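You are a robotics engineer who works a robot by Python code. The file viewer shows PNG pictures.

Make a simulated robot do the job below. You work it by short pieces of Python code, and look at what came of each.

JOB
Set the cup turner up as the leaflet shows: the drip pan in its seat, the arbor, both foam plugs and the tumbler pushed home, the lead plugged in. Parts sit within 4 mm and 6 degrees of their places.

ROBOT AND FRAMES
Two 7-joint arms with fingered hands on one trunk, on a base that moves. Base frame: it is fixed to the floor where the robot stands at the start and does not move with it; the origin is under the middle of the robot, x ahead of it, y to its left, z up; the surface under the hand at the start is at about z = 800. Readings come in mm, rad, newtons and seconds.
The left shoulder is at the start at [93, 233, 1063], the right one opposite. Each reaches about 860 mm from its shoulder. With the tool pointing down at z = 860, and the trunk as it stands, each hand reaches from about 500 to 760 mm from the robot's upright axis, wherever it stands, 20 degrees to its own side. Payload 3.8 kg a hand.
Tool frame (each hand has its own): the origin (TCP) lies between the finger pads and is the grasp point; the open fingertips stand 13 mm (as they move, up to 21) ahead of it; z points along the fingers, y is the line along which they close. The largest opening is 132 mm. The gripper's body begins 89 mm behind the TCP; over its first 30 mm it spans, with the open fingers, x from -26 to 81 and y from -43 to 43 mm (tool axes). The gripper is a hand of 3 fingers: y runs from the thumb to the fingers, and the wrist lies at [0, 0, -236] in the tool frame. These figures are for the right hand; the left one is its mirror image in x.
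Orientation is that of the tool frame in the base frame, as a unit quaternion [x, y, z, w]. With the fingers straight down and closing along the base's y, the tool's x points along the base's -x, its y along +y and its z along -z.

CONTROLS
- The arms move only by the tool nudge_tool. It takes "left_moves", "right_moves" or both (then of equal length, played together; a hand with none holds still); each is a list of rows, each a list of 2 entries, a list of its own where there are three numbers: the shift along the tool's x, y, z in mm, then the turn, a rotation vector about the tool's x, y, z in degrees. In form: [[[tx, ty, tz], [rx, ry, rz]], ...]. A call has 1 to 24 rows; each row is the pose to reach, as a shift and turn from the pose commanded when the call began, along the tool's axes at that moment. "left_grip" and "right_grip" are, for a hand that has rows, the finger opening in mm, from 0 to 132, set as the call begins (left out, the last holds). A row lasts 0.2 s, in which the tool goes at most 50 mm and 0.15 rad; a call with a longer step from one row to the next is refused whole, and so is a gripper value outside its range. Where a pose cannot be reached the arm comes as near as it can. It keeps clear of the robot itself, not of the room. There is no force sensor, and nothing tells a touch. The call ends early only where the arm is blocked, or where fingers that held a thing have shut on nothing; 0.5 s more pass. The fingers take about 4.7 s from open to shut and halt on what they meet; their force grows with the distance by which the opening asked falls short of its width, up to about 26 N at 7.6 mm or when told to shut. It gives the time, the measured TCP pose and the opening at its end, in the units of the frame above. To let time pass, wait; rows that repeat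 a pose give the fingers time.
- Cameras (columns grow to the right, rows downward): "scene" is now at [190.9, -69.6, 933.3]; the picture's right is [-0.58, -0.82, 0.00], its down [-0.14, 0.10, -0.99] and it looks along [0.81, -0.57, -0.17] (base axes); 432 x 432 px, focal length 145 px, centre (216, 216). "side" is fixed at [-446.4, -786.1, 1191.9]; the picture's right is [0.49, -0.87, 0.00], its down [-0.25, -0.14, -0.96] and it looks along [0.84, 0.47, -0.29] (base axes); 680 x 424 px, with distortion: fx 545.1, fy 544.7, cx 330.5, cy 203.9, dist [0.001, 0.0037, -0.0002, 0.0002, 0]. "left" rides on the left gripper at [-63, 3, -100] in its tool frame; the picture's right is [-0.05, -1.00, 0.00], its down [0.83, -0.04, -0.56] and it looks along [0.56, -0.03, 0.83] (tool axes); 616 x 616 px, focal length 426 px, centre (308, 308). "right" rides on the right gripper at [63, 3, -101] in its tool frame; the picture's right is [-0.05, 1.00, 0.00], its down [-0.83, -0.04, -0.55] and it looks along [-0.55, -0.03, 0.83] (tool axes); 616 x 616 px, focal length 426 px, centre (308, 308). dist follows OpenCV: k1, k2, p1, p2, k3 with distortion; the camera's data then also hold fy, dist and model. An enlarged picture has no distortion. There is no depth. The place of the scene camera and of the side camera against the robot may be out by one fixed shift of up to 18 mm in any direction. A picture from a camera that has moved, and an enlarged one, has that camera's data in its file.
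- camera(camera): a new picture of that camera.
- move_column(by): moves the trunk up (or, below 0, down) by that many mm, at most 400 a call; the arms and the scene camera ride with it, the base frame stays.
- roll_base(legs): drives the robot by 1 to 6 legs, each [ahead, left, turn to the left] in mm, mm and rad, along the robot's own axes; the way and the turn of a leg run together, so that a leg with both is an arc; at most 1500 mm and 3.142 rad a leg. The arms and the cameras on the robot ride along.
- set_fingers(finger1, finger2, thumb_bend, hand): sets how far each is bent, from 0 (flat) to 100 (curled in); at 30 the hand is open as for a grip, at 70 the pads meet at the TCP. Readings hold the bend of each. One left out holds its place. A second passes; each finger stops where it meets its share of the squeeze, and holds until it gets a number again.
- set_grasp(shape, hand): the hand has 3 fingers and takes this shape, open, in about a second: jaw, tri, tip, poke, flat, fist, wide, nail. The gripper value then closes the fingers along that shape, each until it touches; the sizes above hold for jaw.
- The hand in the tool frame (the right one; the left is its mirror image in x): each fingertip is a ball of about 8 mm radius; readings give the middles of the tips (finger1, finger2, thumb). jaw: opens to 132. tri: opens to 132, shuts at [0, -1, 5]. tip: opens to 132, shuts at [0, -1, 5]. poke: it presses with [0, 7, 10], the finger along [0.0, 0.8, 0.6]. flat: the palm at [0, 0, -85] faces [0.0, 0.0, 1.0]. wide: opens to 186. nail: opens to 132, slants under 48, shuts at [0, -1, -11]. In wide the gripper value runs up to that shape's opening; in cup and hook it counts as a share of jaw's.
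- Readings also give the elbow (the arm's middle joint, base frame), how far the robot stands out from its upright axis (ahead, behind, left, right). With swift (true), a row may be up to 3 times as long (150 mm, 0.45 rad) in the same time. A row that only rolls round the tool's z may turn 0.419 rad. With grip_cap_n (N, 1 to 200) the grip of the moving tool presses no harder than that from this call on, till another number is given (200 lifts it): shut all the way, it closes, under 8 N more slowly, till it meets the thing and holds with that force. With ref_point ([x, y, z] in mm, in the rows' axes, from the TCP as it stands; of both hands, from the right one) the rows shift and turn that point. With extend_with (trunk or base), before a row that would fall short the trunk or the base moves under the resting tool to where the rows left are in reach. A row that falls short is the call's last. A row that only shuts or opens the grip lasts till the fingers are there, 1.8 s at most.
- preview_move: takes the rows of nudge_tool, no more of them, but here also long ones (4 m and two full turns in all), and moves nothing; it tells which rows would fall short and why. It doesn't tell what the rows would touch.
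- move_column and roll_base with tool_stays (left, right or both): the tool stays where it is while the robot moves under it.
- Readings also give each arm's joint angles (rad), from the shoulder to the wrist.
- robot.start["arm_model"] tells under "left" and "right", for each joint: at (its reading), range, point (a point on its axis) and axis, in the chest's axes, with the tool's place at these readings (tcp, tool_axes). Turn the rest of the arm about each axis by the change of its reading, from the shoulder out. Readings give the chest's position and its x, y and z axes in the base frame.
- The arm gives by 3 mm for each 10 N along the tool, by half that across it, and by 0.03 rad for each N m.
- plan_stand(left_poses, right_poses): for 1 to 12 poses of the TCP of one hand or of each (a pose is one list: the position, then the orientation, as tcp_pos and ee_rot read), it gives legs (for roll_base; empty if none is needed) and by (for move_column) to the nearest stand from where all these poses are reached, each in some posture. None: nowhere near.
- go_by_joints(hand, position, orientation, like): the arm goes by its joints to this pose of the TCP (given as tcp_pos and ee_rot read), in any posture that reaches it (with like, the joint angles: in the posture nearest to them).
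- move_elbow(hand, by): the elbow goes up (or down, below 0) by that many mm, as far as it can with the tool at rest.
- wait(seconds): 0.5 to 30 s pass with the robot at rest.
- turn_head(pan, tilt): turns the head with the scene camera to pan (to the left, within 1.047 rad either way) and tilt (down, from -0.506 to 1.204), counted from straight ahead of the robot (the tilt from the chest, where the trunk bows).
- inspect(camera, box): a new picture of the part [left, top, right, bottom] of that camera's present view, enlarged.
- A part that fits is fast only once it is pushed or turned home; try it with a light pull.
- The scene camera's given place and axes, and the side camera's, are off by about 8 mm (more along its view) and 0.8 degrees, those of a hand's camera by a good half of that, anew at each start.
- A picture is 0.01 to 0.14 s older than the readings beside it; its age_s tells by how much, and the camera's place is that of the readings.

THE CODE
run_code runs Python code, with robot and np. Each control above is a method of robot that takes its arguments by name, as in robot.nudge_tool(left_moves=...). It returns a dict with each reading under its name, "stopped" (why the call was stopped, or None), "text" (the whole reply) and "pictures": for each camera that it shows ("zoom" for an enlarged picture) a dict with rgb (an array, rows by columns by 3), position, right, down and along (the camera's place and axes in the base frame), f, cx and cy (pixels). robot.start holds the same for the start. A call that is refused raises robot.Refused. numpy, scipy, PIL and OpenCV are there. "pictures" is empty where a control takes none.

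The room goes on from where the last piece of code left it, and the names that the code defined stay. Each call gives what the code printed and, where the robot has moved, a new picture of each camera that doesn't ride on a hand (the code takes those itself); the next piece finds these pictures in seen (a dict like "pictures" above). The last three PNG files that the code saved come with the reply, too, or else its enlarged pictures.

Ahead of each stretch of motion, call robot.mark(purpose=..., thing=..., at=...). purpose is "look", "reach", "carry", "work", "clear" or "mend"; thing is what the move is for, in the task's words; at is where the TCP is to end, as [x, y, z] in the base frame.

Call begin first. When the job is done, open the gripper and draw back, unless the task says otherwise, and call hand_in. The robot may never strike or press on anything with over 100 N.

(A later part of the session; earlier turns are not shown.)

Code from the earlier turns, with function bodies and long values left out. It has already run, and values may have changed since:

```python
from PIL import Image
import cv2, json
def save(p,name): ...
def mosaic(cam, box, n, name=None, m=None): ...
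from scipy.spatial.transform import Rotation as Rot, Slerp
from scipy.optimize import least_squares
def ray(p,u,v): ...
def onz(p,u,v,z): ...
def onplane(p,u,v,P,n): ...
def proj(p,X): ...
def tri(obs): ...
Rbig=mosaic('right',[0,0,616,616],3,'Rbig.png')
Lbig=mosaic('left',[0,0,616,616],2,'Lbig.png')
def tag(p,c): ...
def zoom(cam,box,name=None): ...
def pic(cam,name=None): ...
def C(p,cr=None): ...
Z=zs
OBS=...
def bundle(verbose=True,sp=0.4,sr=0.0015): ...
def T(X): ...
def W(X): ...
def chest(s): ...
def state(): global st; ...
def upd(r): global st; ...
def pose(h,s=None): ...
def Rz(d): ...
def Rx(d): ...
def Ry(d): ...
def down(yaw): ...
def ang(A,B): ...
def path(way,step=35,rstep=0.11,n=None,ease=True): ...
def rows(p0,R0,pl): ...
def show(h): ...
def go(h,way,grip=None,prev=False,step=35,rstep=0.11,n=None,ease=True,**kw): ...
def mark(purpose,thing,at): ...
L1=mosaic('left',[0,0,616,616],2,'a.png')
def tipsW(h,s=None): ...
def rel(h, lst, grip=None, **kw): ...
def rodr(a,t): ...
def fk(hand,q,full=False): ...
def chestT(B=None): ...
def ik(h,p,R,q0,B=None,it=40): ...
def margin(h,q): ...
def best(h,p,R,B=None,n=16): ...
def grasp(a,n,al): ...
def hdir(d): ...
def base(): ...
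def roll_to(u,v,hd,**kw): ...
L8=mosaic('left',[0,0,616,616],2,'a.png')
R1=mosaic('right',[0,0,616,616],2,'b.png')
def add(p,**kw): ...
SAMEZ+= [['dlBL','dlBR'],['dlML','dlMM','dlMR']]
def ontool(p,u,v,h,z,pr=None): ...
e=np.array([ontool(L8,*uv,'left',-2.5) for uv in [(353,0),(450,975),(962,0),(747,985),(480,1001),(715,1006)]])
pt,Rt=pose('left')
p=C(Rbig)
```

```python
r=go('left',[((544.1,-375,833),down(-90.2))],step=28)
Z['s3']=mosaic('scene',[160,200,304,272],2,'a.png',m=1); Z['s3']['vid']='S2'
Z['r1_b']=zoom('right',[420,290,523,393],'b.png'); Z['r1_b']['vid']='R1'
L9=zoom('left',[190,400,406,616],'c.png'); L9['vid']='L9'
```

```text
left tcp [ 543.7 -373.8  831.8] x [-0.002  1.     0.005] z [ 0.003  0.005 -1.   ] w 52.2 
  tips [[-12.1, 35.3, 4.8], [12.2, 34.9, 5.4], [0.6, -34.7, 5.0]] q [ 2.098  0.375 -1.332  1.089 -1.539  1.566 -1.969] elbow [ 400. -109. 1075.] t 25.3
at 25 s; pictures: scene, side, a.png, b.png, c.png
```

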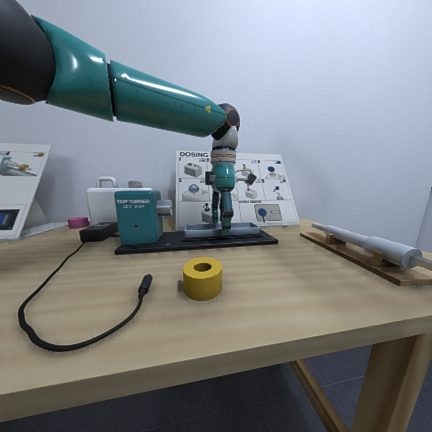

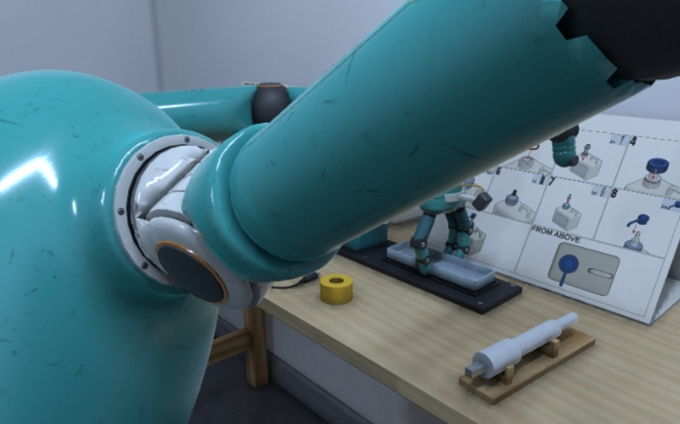

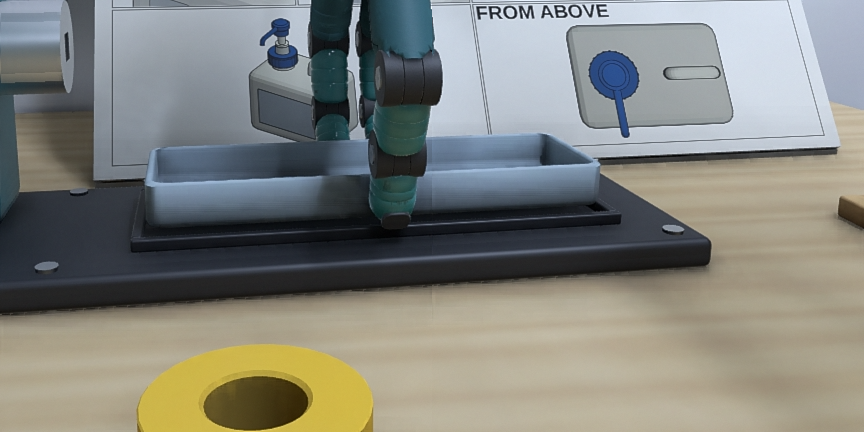

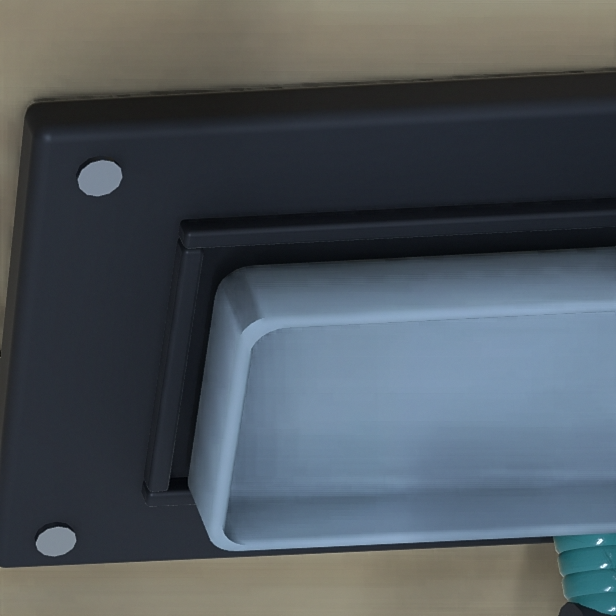

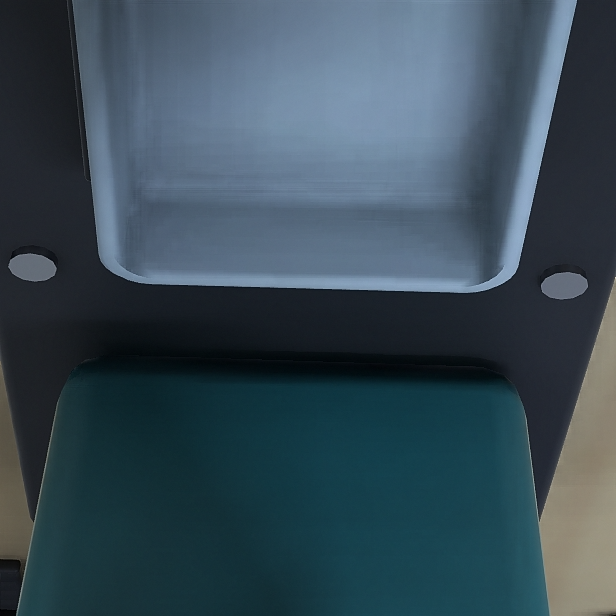

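```python
add(L9,scBL=(32.5,267),scFL=(564,285.5))
L9b=zoom('left',[250,513,353,616],'a.png'); L9b['vid']='L9'
P=bundle(['scFL','scBL','scFR','scBR','seatFL','seatBL','seatFR','seatBR','sock'])
zr=834.3
print('L',[T(onz(C(L9),*uv,zr+.4)).round(1) for uv in [(71,0),(98,255),(576,0),(519,265),(140,284),(470,293)]])
print('R',[T(onz(C(Z['r1_b']),*uv,zr-.4)).round(1) for uv in [(280,318),(600,301),(240,551),(550,536),(240,340),(211,525)]])
print('Rbottom',[T(onz(C(Z['r1_b']),*uv,818)).round(1) for uv in [(250,265),(600,247),(216,295),(189,480)]])
print('Rseat',[T(onz(C(Z['r1_b']),*uv,814.7)).round(1) for uv in [(204,248),(169,490),(600,229)]])
print('S',[T(onplane(C(Z['s3']),*uv,W([u,0,0]),W([1,0,0]))).round(1) for uv,u in [((145,195),520),((600,175),519),((131,240),510),((621,215),512)]])
```

```text
scene [-9.18  -1.729 -7.457] [ 0.512 -0.061  0.062]
side [-3.484  2.079  9.66 ] [-0.076  0.24   0.263]
left [-0.74   0.843  0.792] [ 0.139  0.137 -0.319]
right [ 0.916 -0.751  2.752] [ 0.365 -0.318 -0.071]
shift [ 2.104 -5.082 -5.188] cost 53.70708261117571
L1 [ 0.183 -0.196  0.088] [-0.028 -0.026  0.042]
L2 [ 0.021  0.108 -0.276] [-0.014 -0.042 -0.019]
L8 [0.003 0.172 0.174] [0.057 0.002 0.01 ]
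L9 [ 0.079 -0.091 -0.151] [-0.032 -0.003 -0.015]
R1 [-0.028 -0.056 -0.117] [-0.004  0.055 -0.045]
S2 [-0.111 -0.024  0.052] [-0.053  0.013  0.   ]
scFL [ 498.2 -246.9  811.9] [('ri', 0.9), ('sc', 0.6), ('si', 0.9), ('sc', 0.6), ('le', 0.2)]
scFR [ 500.2 -484.9  811.9] [('si', 0.6), ('sc', 0.4), ('sc', 0.8), ('ri', 0.8)]
scBL [ 588.  -246.1  811.9] [('si', 0.6), ('sc', 0.5), ('le', 0.1)]
scBR [ 590.4 -484.3  811.9] [('si', 0.2), ('sc', 0.9), ('ri', 0.5)]
seatFL [ 509.9 -275.1  814.9] [('ri', 1.7), ('si', 1.8), ('sc', 0.5), ('sc', 1.7)]
seatBL [ 576.3 -274.3  814.9] [('ri', 1.8), ('si', 3.2), ('sc', 2.8)]
seatFR [ 511.8 -469.4  814.9] [('si', 1.6), ('sc', 0.8), ('sc', 1.3), ('ri', 2.0)]
seatBR [ 577.4 -468.6  814.9] [('si', 0.4), ('sc', 1.8), ('sc', 1.3), ('ri', 0.9)]
sock [ 541.6 -251.9  883.6] [('sc', 0.4), ('si', 0.3)]
L [array([ 572. , -333.8,  834.7]), array([ 571.3, -285.5,  834.7]), array([ 515.4, -337.6,  834.7]), array([ 514.5, -287.1,  834.7]), array([ 565.9, -279.2,  834.7]), array([ 520.3, -280.1,  834.7])]
R [array([ 517.5, -456.2,  833.9]), array([ 516.8, -399.8,  833.9]), array([ 574.3, -455.8,  833.9]), array([ 573.6, -397.4,  833.9]), array([ 522.2, -462.7,  833.9]), array([ 567.2, -462.2,  833.9])]
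Rbottom [array([ 517.5, -456.9,  818. ]), array([ 517. , -393.4,  818. ]), array([ 524.2, -462.3,  818. ]), array([ 570. , -461.6,  818. ])]
Rseat [array([ 515.6, -464.7,  814.7]), array([ 575.5, -464. ,  814.7]), array([ 515.3, -392.4,  814.7])]
S [array([ 520. , -280.5,  829.4]), array([ 519. , -462.4,  829.3]), array([ 510. , -275.4,  815.4]), array([ 512. , -469. ,  814.2])]
at 25 s; pictures: a.png
```

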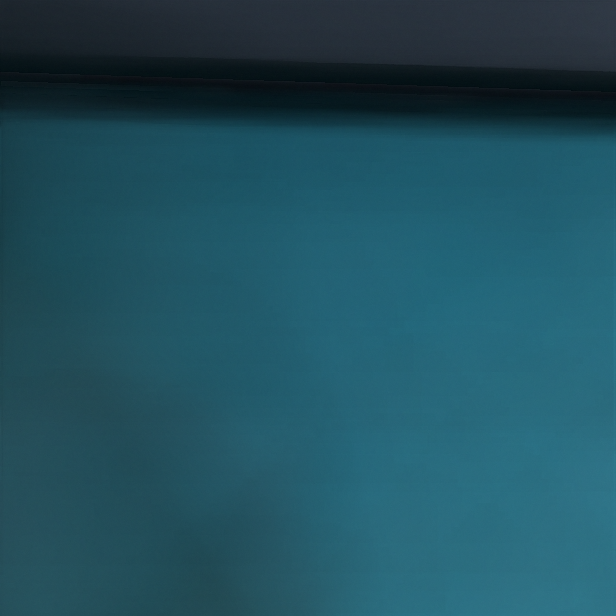

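```python
r=rel('left',[(0,-0.7,-1.5),(0,-0.7,-3.7),(0,-0.7,-5.8)])
Z['s3']=mosaic('scene',[160,200,304,272],2,'a.png',m=1); Z['s3']['vid']='S2'
Z['r1_c']=zoom('right',[420,290,523,393],'b.png'); Z['r1_c']['vid']='R1'
```

```text
left tcp [ 545.1 -375.7  830. ] x [-0.002  1.     0.004] z [ 0.005  0.004 -1.   ] w 51.8 
  tips [[-12.1, 35.3, 4.8], [12.2, 34.9, 5.4], [0.6, -34.7, 5.0]] q [ 2.094  0.37  -1.333  1.084 -1.545  1.56  -1.97 ] elbow [ 400. -117. 1070.] t 26.2
at 26 s; pictures: scene, side, a.png, b.png
```

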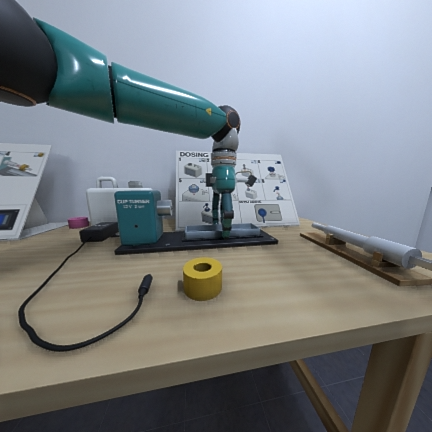

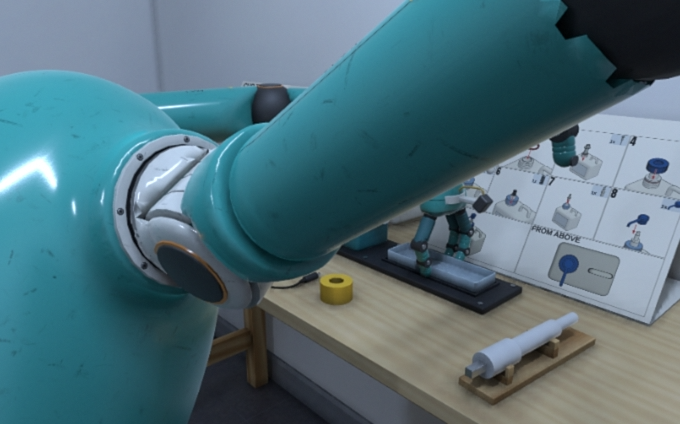

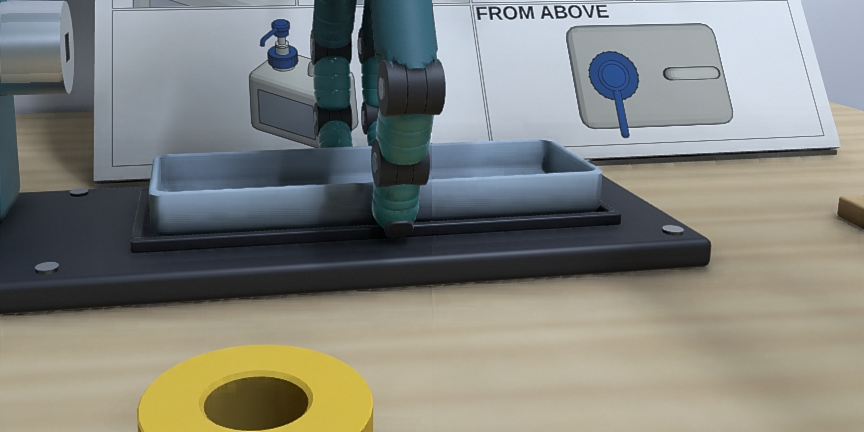

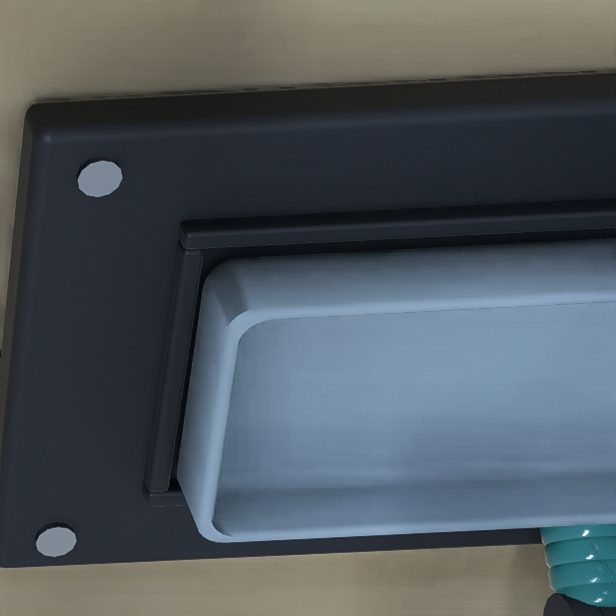

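```python
L10=zoom('left',[190,400,406,616],'c.png')
for zr in (831.0,832.0):
    print('R',[T(onz(C(Z['r1_c']),*uv,zr)).round(1) for uv in [(260,311),(600,293),(225,543),(540,528),(228,330),(199,520)]])
print('S',[T(onplane(C(Z['s3']),*uv,W([u,0,0]),W([1,0,0]))).round(1) for uv,u in [((149,203),520),((602,182),519),((300,185),517),((550,175),518)]])
```

```text
R [array([ 517.9, -458.9,  831. ]), array([ 517.2, -398.6,  831. ]), array([ 574.7, -457.8,  831. ]), array([ 574.1, -398.1,  831. ]), array([ 521.9, -464.1,  831. ]), array([ 568.4, -463.5,  831. ])]
R [array([ 517. , -459.3,  832. ]), array([ 516.4, -399.2,  832. ]), array([ 573.7, -458.2,  832. ]), array([ 573.1, -398.6,  832. ]), array([ 521.1, -464.5,  832. ]), array([ 567.4, -463.9,  832. ])]
S [array([ 520. , -281.8,  826.3]), array([ 519. , -463.6,  826.5]), array([ 517. , -339. ,  831.7]), array([ 518. , -440.6,  830.8])]
at 26 s; pictures: c.png
```

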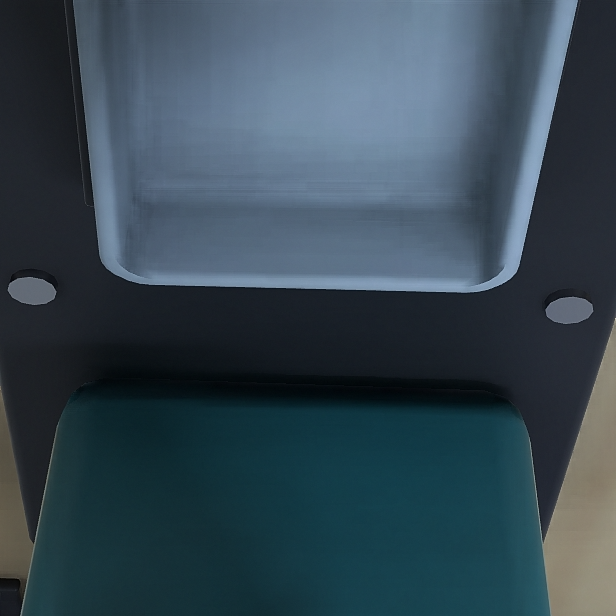

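```python
mark('clear','drip pan',(330,60,1090))
r=rel('left',[(0,0.5,0.5),(0,0.5,1),(0,0.5,2),(0,0.5,4),(0,0.5,14),(0,0.5,30)],grip=72)
Z['s3']=mosaic('scene',[160,200,304,272],2,'a.png',m=1); Z['s3']['vid']='S2'
Z['r1_c']=zoom('right',[420,290,523,393],'b.png'); Z['r1_c']['vid']='R1'
L11=zoom('left',[190,400,406,616],'c.png'); L11['vid']='L11'
```

```text
left tcp [ 544.2 -374.3  857.7] x [-0.002  1.     0.003] z [ 0.002  0.003 -1.   ] w 71.6 
  tips [[-12.5, 43.6, 4.8], [12.8, 44.0, 5.7], [-0.7, -45.5, 4.7]] q [ 2.135  0.382 -1.311  1.08  -1.517  1.602 -1.974] elbow [ 400. -113. 1084.] t 28.7
at 29 s; pictures: scene, side, a.png, b.png, c.png
```

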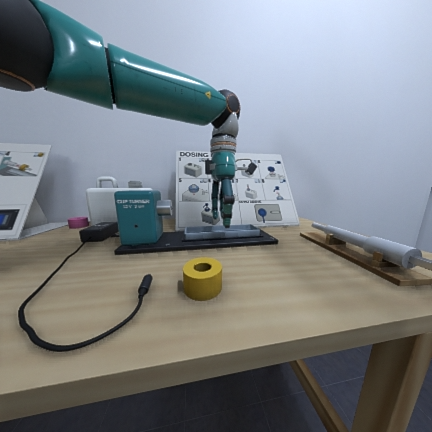

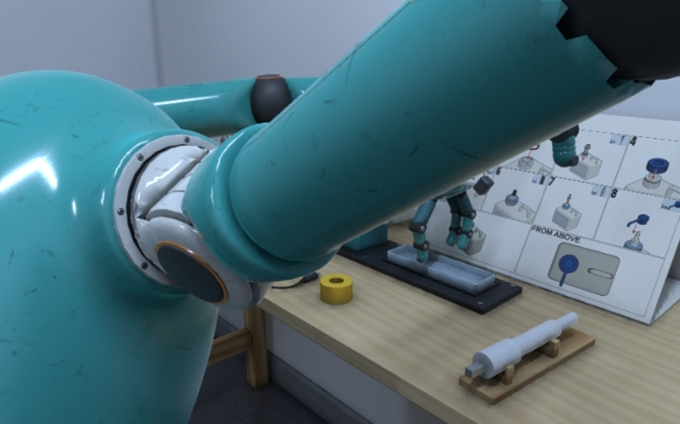

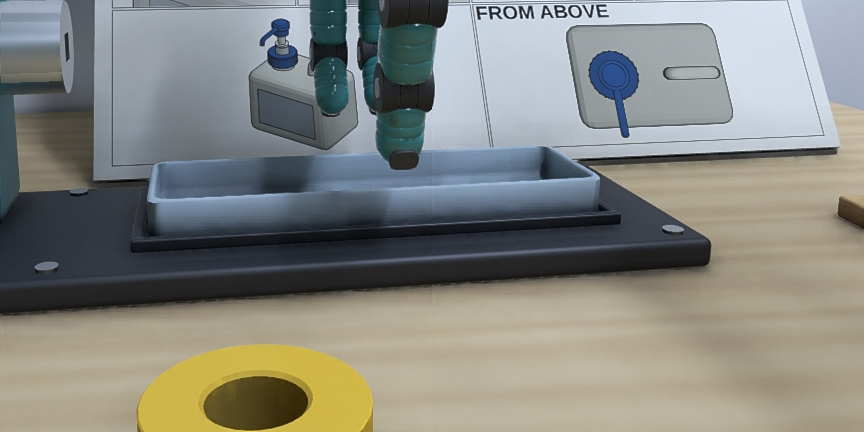

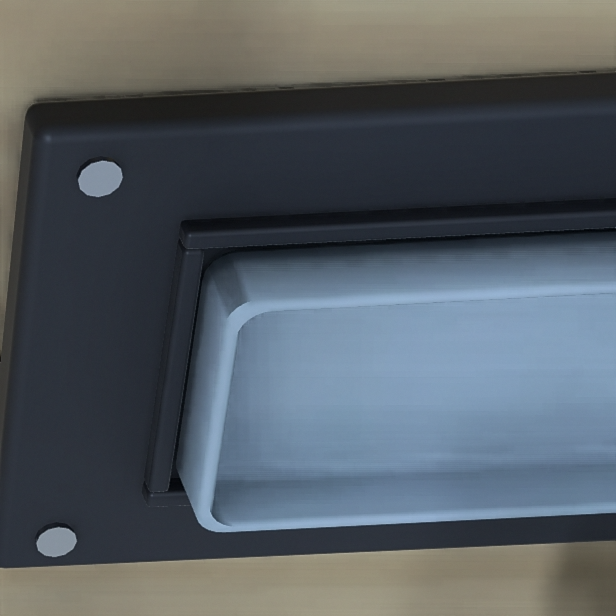

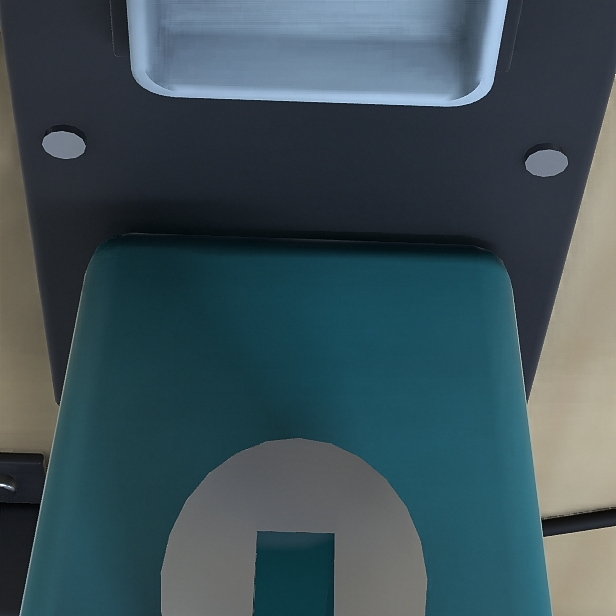

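```python
add(L11,scBL=(64,145),scFL=(546.5,163))
P=bundle(['scFL','scBL','sock'])
print([T(onplane(C(L11),*uv,P['sock'],W([0,1,0]))).round(2) for uv in [(257,531),(334.5,533),(161,590),(427,595),(298,438)]])
print([T(onplane(C(Z['d_chuck']),*uv,P['sock'],W([0,1,0]))).round(2) for uv in [(383.5,219),(408,213),(407.5,246),(383.5,253.5)]])
save(Z['r1_arb'],'a.png');save(Z['s2_arbor'],'b.png')
Z['d_sq']=zoom('side',[445,335,558,406],'c.png')
```

```text
scene [-9.176 -1.716 -7.484] [ 0.517 -0.063  0.06 ]
side [-3.507  2.073  9.591] [-0.074  0.24   0.257]
left [-0.701  0.811  0.829] [ 0.146  0.129 -0.329]
right [ 0.961 -0.69   2.79 ] [ 0.361 -0.32  -0.073]
shift [ 2.211 -5.074 -5.212] cost 54.3323710533861
L1 [ 0.168 -0.185  0.105] [-0.027 -0.023  0.042]
L11 [-0.106  0.038 -0.145] [-0.02   0.009  0.027]
L2 [ 0.013  0.122 -0.253] [-0.012 -0.039 -0.021]
L8 [0.027 0.195 0.193] [ 0.066 -0.004  0.005]
L9 [ 0.153 -0.157 -0.05 ] [-0.021 -0.009 -0.033]
R1 [-0.027 -0.053 -0.114] [-0.003  0.053 -0.045]
S2 [-0.11  -0.024  0.062] [-0.053  0.011 -0.001]
scFL [ 498.3 -246.8  811.9] [('ri', 1.0), ('sc', 0.6), ('si', 0.8), ('sc', 0.7), ('le', 0.1), ('le', 0.5)]
scBL [ 588.2 -246.1  811.9] [('si', 0.7), ('sc', 0.4), ('le', 0.4), ('le', 0.6)]
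sock [ 541.7 -251.8  883.6] [('sc', 0.4), ('si', 0.3)]
[array([ 548.83, -251.85,  878.43]), array([ 538.1 , -251.85,  878.38]), array([ 561.15, -251.85,  885.92]), array([ 525.66, -251.85,  885.58]), array([ 543.53, -251.85,  865.82])]
[array([ 536.04, -251.85,  889.28]), array([ 546.67, -251.85,  888.93]), array([ 546.87, -251.85,  878.47]), array([ 536.44, -251.85,  878.36])]
at 29 s; pictures: a.png, b.png, c.png
```

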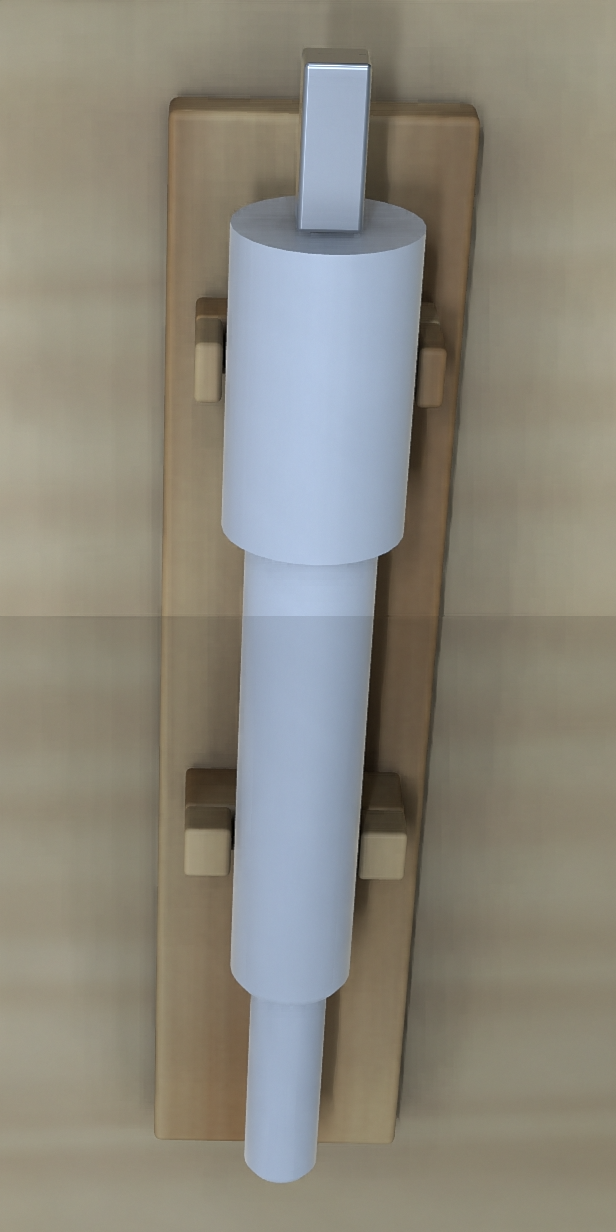

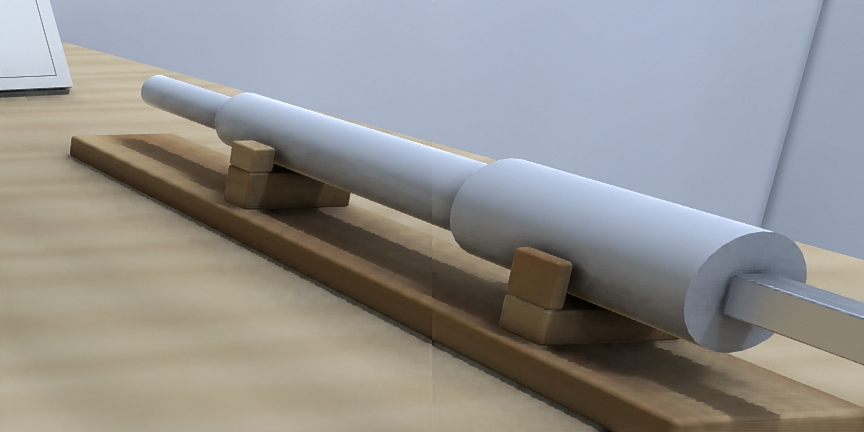

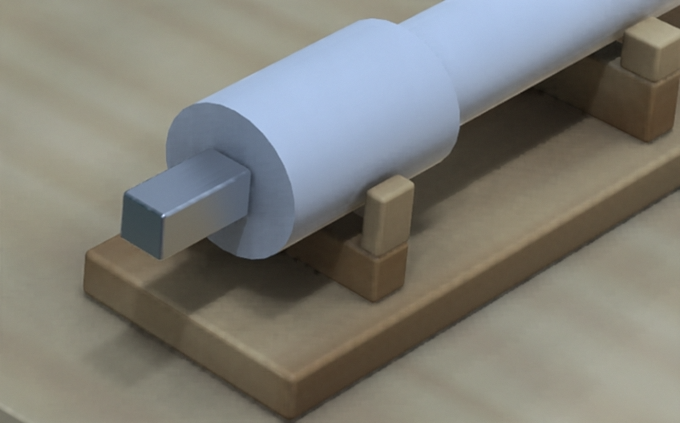

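```python
from scipy.ndimage import map_coordinates, gaussian_filter
add(L11,sockBb=(257,531),sockFb=(334.5,533)); add(Z['d_chuck'],sockBb=(407.5,246),sockFb=(383.5,253.5)); add(Z['s2'],sockBb=(429.5,416.5),sockFb=(427,422))
add(Z['r1_arb'],arbS=(327.5,224.5),arbT=(337.5,56)); add(Z['d_sq'],arbS=(229.5,180),arbT=(142,226)); add(Z['s2_arbor'],arbS=(745,291))
P=bundle(['sock','sockBb','sockFb','arbS','arbT','yel','jack','tip'])
def sil(p,A,d,s,r,side):
    # silhouette point (table frame) of a cylinder about A+s*d
    c=T(p['position']); X=A+np.outer(s,d); w=c-A; w=w-(w@d)*d; D=np.linalg.norm(w); w/=D; t=np.cross(d,w)
    return X+r*(w*(r/D)+side*t*np.sqrt(1-(r/D)**2))
def circ(A,d,s,r,th):
    e1=np.array([0,0,1.])-d[2]*d
    if np.linalg.norm(e1)<0.3: e1=np.array([1.,0,0])-d[0]*d
    e1/=np.linalg.norm(e1); e2=np.cross(d,e1); th=np.radians(th)
    return A+s*d+r*(np.outer(np.cos(th),e1)+np.outer(np.sin(th),e2))
def curve(p,A,d,it,prm):
    g=lambda x: prm[x] if isinstance(x,str) else x
    if it[0]=='s': return sil(p,A,d,np.linspace(it[1],it[2],14),g(it[3]),it[4])
    return circ(A,d,g(it[1]),g(it[2]),np.linspace(it[3],it[4],24))
def snap(p,uv,k):
    if 'sm' not in p: p['sm']=gaussian_filter(p['rgb'].astype(float),(1,1,0))
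    t=np.gradient(uv,axis=0); t/=np.linalg.norm(t,axis=1)[:,None]; n=np.c_[-t[:,1],t[:,0]]
    o=np.arange(-k-1,k+1.01,0.25); g=0
    for dt in(-2,0,2):
        pts=uv[:,None]+n[:,None]*o[None,:,None]+t[:,None]*dt
        g=g+np.stack([map_coordinates(p['sm'][...,c],[pts[...,1]-.5,pts[...,0]-.5],order=1,mode='nearest') for c in range(3)],-1)
    gr=np.linalg.norm(g[:,8:]-g[:,:-8],axis=-1)/3; i=gr.argmax(1); H,Wd=p['rgb'].shape[:2]
    ok=(gr.max(1)>3)&(i>0)&(i<gr.shape[1]-1)&(uv[:,0]>3)&(uv[:,1]>3)&(uv[:,0]<Wd-3)&(uv[:,1]<H-3)
    return uv+n*o[4:-4][i][:,None],n,ok
def fitrev(views,A,d,prm,free=(),ks=(8,4,2.5),name=None,sa=20,sd=0.1,sax=20,quiet=False):
    A=np.array(A,float); d=np.array(d,float); d/=np.linalg.norm(d); prm=dict(prm)
    V=[(C(p),its) for p,its in views]
    e1=np.cross(d,[0,0,1.] if abs(d[2])<.9 else [1.,0,0]); e1/=np.linalg.norm(e1); e2=np.cross(d,e1)
    x=np.r_[np.zeros(5),[prm[k] for k in free]]; x00=x.copy()
    def un(x):
        dd=d+e1*x[3]+e2*x[4]; return A+e1*x[0]+e2*x[1]+d*x[2],dd/np.linalg.norm(dd),{**prm,**dict(zip(free,x[5:]))}
    for k in ks:
        M=[[snap(p,proj(p,W(curve(p,*un(x)[:2],it,un(x)[2]))),k) for it in its] for p,its in V]
        def f(x,det=False):
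            a,dd,pr=un(x); res=[]
            for (p,its),ms in zip(V,M):
                for it,(q,n,ok) in zip(its,ms): res.append((((proj(p,W(curve(p,a,dd,it,pr)))-q)*n).sum(1))[ok])
            if det: return res
            return np.concatenate(res+[x[:2]/sa,x[2:3]/sax,x[3:5]/sd,(x[5:]-x00[5:])/5])
        x=least_squares(f,x,loss='cauchy',f_scale=max(.7,k/5),x_scale='jac').x
    a,dd,pr=un(x)
    if not quiet:
        print('A',a.round(2),'d',dd.round(4),'yaw %.2f pitch %.2f'%(np.degrees(np.arctan2(dd[1],dd[0])),np.degrees(np.arcsin(dd[2]))),{k:round(float(pr[k]),2) for k in free})
        if ks: print(' res',[(len(e),round(float(np.median(np.abs(e))),1) if len(e) else None) for e in f(x,True)])
    if name:
        ims=[]
        for p,its in V:
            im=p['rgb'].copy()
            for it in its:
                for u,v in proj(p,W(curve(p,a,dd,it,pr))):
                    if abs(u)<5000 and abs(v)<5000: cv2.circle(im,(int((u-.5)*16),int((v-.5)*16)),20,(255,0,0) if it[0]=='c' else ((0,255,0) if it[4]>0 else (255,0,255)),-1,cv2.LINE_AA,4)
            ims.append(im)
        H=max(i.shape[0] for i in ims); Image.fromarray(np.hstack([np.pad(i,((0,H-i.shape[0]),(0,0),(0,0))) for i in ims])).save(name)
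    return a,dd,pr
# arbor: s=0 at the shoulder face, growing to the thin end
ARB=dict(r1=15,r2=11,r3=7,s1=53,s2=146,s3=191)
its=[('s',4,48,'r1',sd) for sd in(1,-1)]+[('s',66,140,'r2',sd) for sd in(1,-1)]+[('s',156,186,'r3',sd) for sd in(1,-1)]+[('c',0,'r1',0,345)]
A,d,ARB=fitrev([(Z['r1_arb'],its+[('c','s1','r1',-80,80),('c','s2','r2',-80,80),('c','s3','r3',-80,80)]),(Z['s2_arbor'],its),(Z['d_arbor'],its)],T(P['arbS']),hdir(-4.3),ARB,free=list(ARB),ks=(12,6,3),name='a.png')
arbA,arbd=A,d
print((T(P['arbT'])-A)@d,[T(onz(C(Z['r1_arb']),*uv,A[2]+4.5)).round(2) for uv in [(303,66),(372,68),(298,228),(364,230),(210,402),(205,770)]])
```

```text
scene [-9.828 -0.791 -6.948] [ 0.507 -0.076  0.053]
side [-0.871  0.912 10.413] [-0.172  0.095  0.329]
left [-0.39   0.738  0.872] [ 0.119  0.042 -0.351]
right [ 0.715 -1.075  2.951] [ 0.286 -0.308 -0.122]
shift [ 1.84  -5.816 -4.145] cost 62.10146944502638
L1 [ 0.175 -0.122  0.144] [-0.018 -0.019  0.043]
L11 [-0.161  0.063 -0.15 ] [-0.027 -0.007  0.029]
L2 [ 0.025  0.199 -0.213] [-0.003 -0.034 -0.032]
L8 [0.034 0.135 0.179] [ 0.047 -0.005  0.005]
L9 [ 0.201 -0.144 -0.059] [-0.02  -0.009 -0.043]
R1 [-0.112  0.001 -0.036] [ 0.014  0.028 -0.11 ]
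S2 [-0.091  0.036  0.024] [-0.048 -0.003  0.003]
jack [ 501.  -188.1  853.3] [('ri', 0.6), ('sc', 0.1), ('si', 0.9), ('sc', 0.6)]
yel [ 371.1 -312.8  828.1] [('ri', 0.2), ('sc', 0.9), ('si', 1.5), ('sc', 0.4), ('le', 0.5)]
tip [ 401.5 -236.5  804.5] [('ri', 0.7), ('sc', 0.7), ('si', 1.5)]
sock [ 542.6 -251.8  883.6] [('sc', 0.5), ('si', 0.4)]
sockBb [ 548.7 -251.5  878.3] [('le', 0.4), ('si', 1.2), ('sc', 1.4)]
sockFb [ 537.9 -251.8  878.3] [('le', 0.3), ('si', 1.2), ('sc', 1.3)]
arbS [ 338.2 -597.2  833.2] [('ri', 0.8), ('si', 1.5), ('sc', 0.8)]
arbT [ 313.5 -595.   832.9] [('ri', 0.1), ('si', 0.1)]
A [ 338.2  -597.18  832.91] d [ 0.997 -0.083  0.003] yaw -4.77 pitch 0.19 {'r1': 15.04, 'r2': 11.04, 'r3': 7.04, 's1': 50.21, 's2': 143.08, 's3': 191.0}
 res [(14, 0.2), (14, 0.1), (14, 0.2), (14, 0.2), (14, 0.3), (13, 0.2), (22, 0.5), (24, 0.2), (3, 0.2), (0, None), (14, 0.2), (10, 0.2), (14, 0.2), (11, 0.5), (14, 0.2), (14, 0.0), (21, 0.5), (11, 0.0), (13, 0.3), (12, 0.2), (14, 0.2), (10, 2.0), (14, 0.3), (22, 0.8)]
-24.816019563830572 [array([ 313.49, -600.22,  837.41]), array([ 314.38, -590.17,  837.41]), array([ 337.27, -601.88,  837.41]), array([ 338.17, -591.91,  837.41]), array([ 364.12, -616.84,  837.41]), array([ 431.  , -621.69,  837.41])]
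at 29 s; pictures: none, as the robot has not moved
```

View /workdir/runs/start0/a.png

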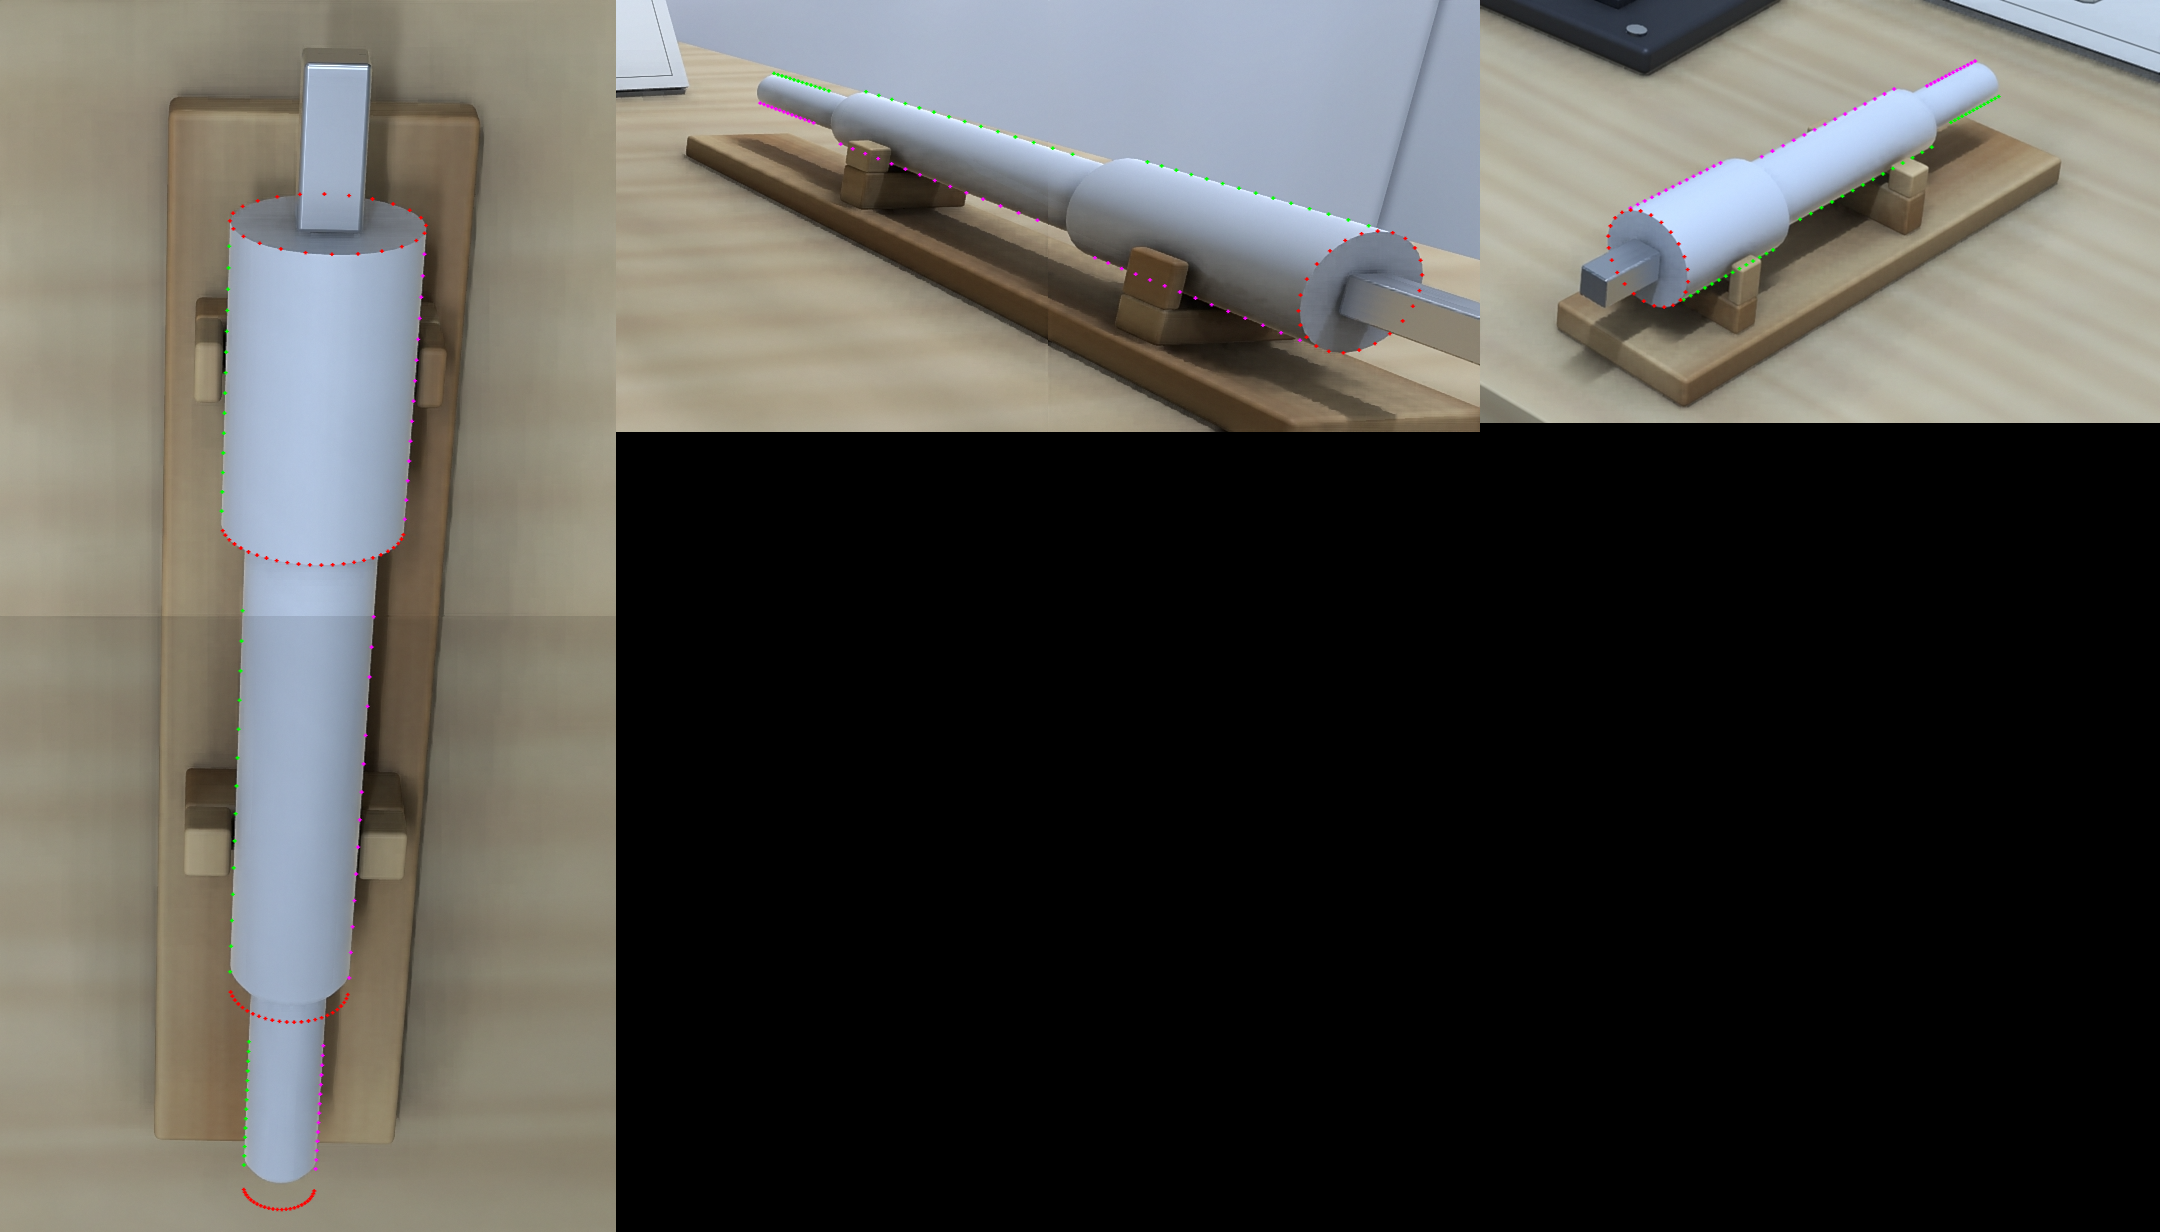

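```python
ARB.update(r1=15,r2=11,r3=7,s1=50,s2=139,s3=184)
print('tripod',T(onz(C(L1),515,990,100)),T(onz(C(L1),436,880,0)),T(onz(C(Lbig),193,707,0)))
G=arbA+73*arbd; print(G)
def go2(wl,wr,n,gl=None,gr=None,prev=False):
    a={}
    for h,w,g in(('left',wl,gl),('right',wr,gr)):
        p0,R0=pose(h); a[h+'_moves']=rows(p0,R0,path([(p0,R0)]+list(w),n=n))
        if g is not None and not prev: a[h+'_grip']=g
    if prev: print(robot.preview_move(**a)['text']); return
    r=upd(robot.nudge_tool(**a)); show('left'); show('right'); return r
wl=[((535,-360,965),down(-85)),((450,-120,1040),down(-52)),((290,200,1080),down(-5))]
wr=[((360,-610,1010),down(88)),((G[0],G[1],900),down(175.25))]
go2(wl,wr,24,prev=True)
```

```text
tripod [-893.585  210.968  100.   ] [-737.802  379.978    0.   ] [-621.819  404.944    0.   ]
[ 410.947 -603.247  833.153]
left hand would fall short: row 20, 21, 22, 23, 24 (row 20: joint 1, 6 at its end (1 is at the shoulder); short by 23.0 mm and 0.052 rad; another posture of the arm reaches the last pose; with extend_with the robot looks for a place from which the rows are in reach)
left fingertips at the last pose, as now bent (base frame): [[375.0, 123.0, 1074.0], [353.0, 133.0, 1074.0], [325.0, 47.0, 1075.0]]
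right fingertips at the last pose, as now bent (base frame): [[159.0, -779.0, 895.0], [137.0, -769.0, 895.0], [210.0, -639.0, 896.0]]
at 29 s; pictures: scene, side
```

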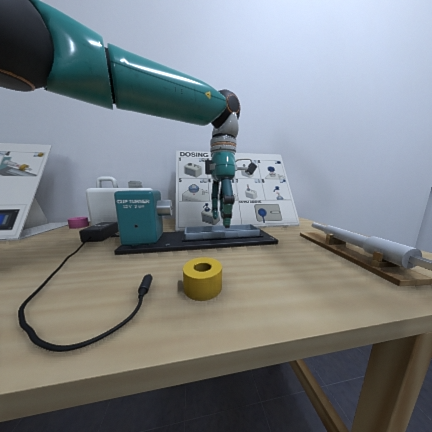

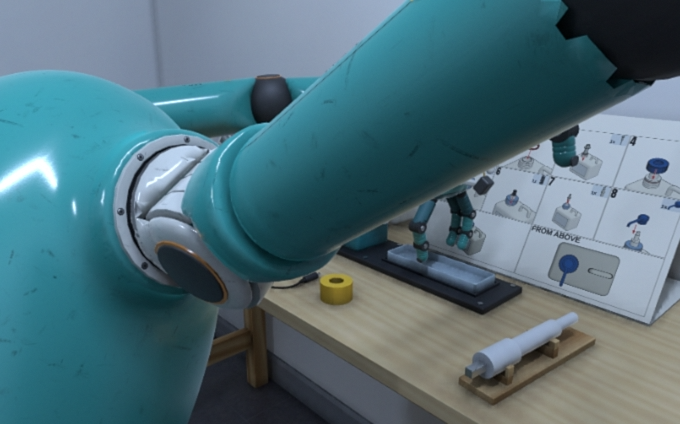

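```python
def lean(az,deg): return Rot.from_rotvec(np.radians(deg)*hdir(az-90)).as_matrix()
wl=[((535,-360,965),down(-85)),((470,-120,1030),lean(0,15)@down(-52)),((360,230,1070),lean(30,32)@down(-5))]
a={}
for h,w in(('left',wl),('right',wr)):
    p0,R0=pose(h); a[h+'_moves']=rows(p0,R0,path([(p0,R0)]+list(w),n=24))
t=robot.preview_move(**a)['text']; print(t)
if t.startswith('every row'):
    mark('reach','arbor',G+[0,0,4])
    r=go2(wl,wr,24,gr=46)
    R2=mosaic('right',[0,0,616,616],2,'a.png'); R2['vid']='R2'
```

```text
every row is in reach
left fingertips at the last pose, as now bent (base frame): [[448.0, 126.0, 1083.0], [429.0, 137.0, 1072.0], [407.0, 52.0, 1052.0]]
right fingertips at the last pose, as now bent (base frame): [[159.0, -779.0, 895.0], [137.0, -769.0, 895.0], [210.0, -639.0, 896.0]]
left tcp [ 362.3  230.7 1069.3] x [-0.888  0.152 -0.434] z [ 0.459  0.256 -0.85 ] w 71.6 
  tips [[-12.5, 43.6, 4.8], [12.8, 44.0, 5.7], [-0.7, -45.5, 4.7]] q [ 2.157  2.375 -1.14   2.131 -1.456  1.581 -1.379] elbow [  -6.  244. 1143.] t 33.9
right tcp [ 410.9 -602.4  898.3] x [ 0.997 -0.081  0.004] z [ 0.004  0.001 -1.   ] w 44.9 
  tips [[11.9, 31.0, 5.8], [-11.9, 31.2, 5.7], [0.2, -31.4, 3.9]] q [-0.044  2.276  0.543  2.021 -1.063  1.223 -0.771] elbow [ 178. -769. 1222.] t 33.9
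at 34 s; pictures: scene, side, a.png
```

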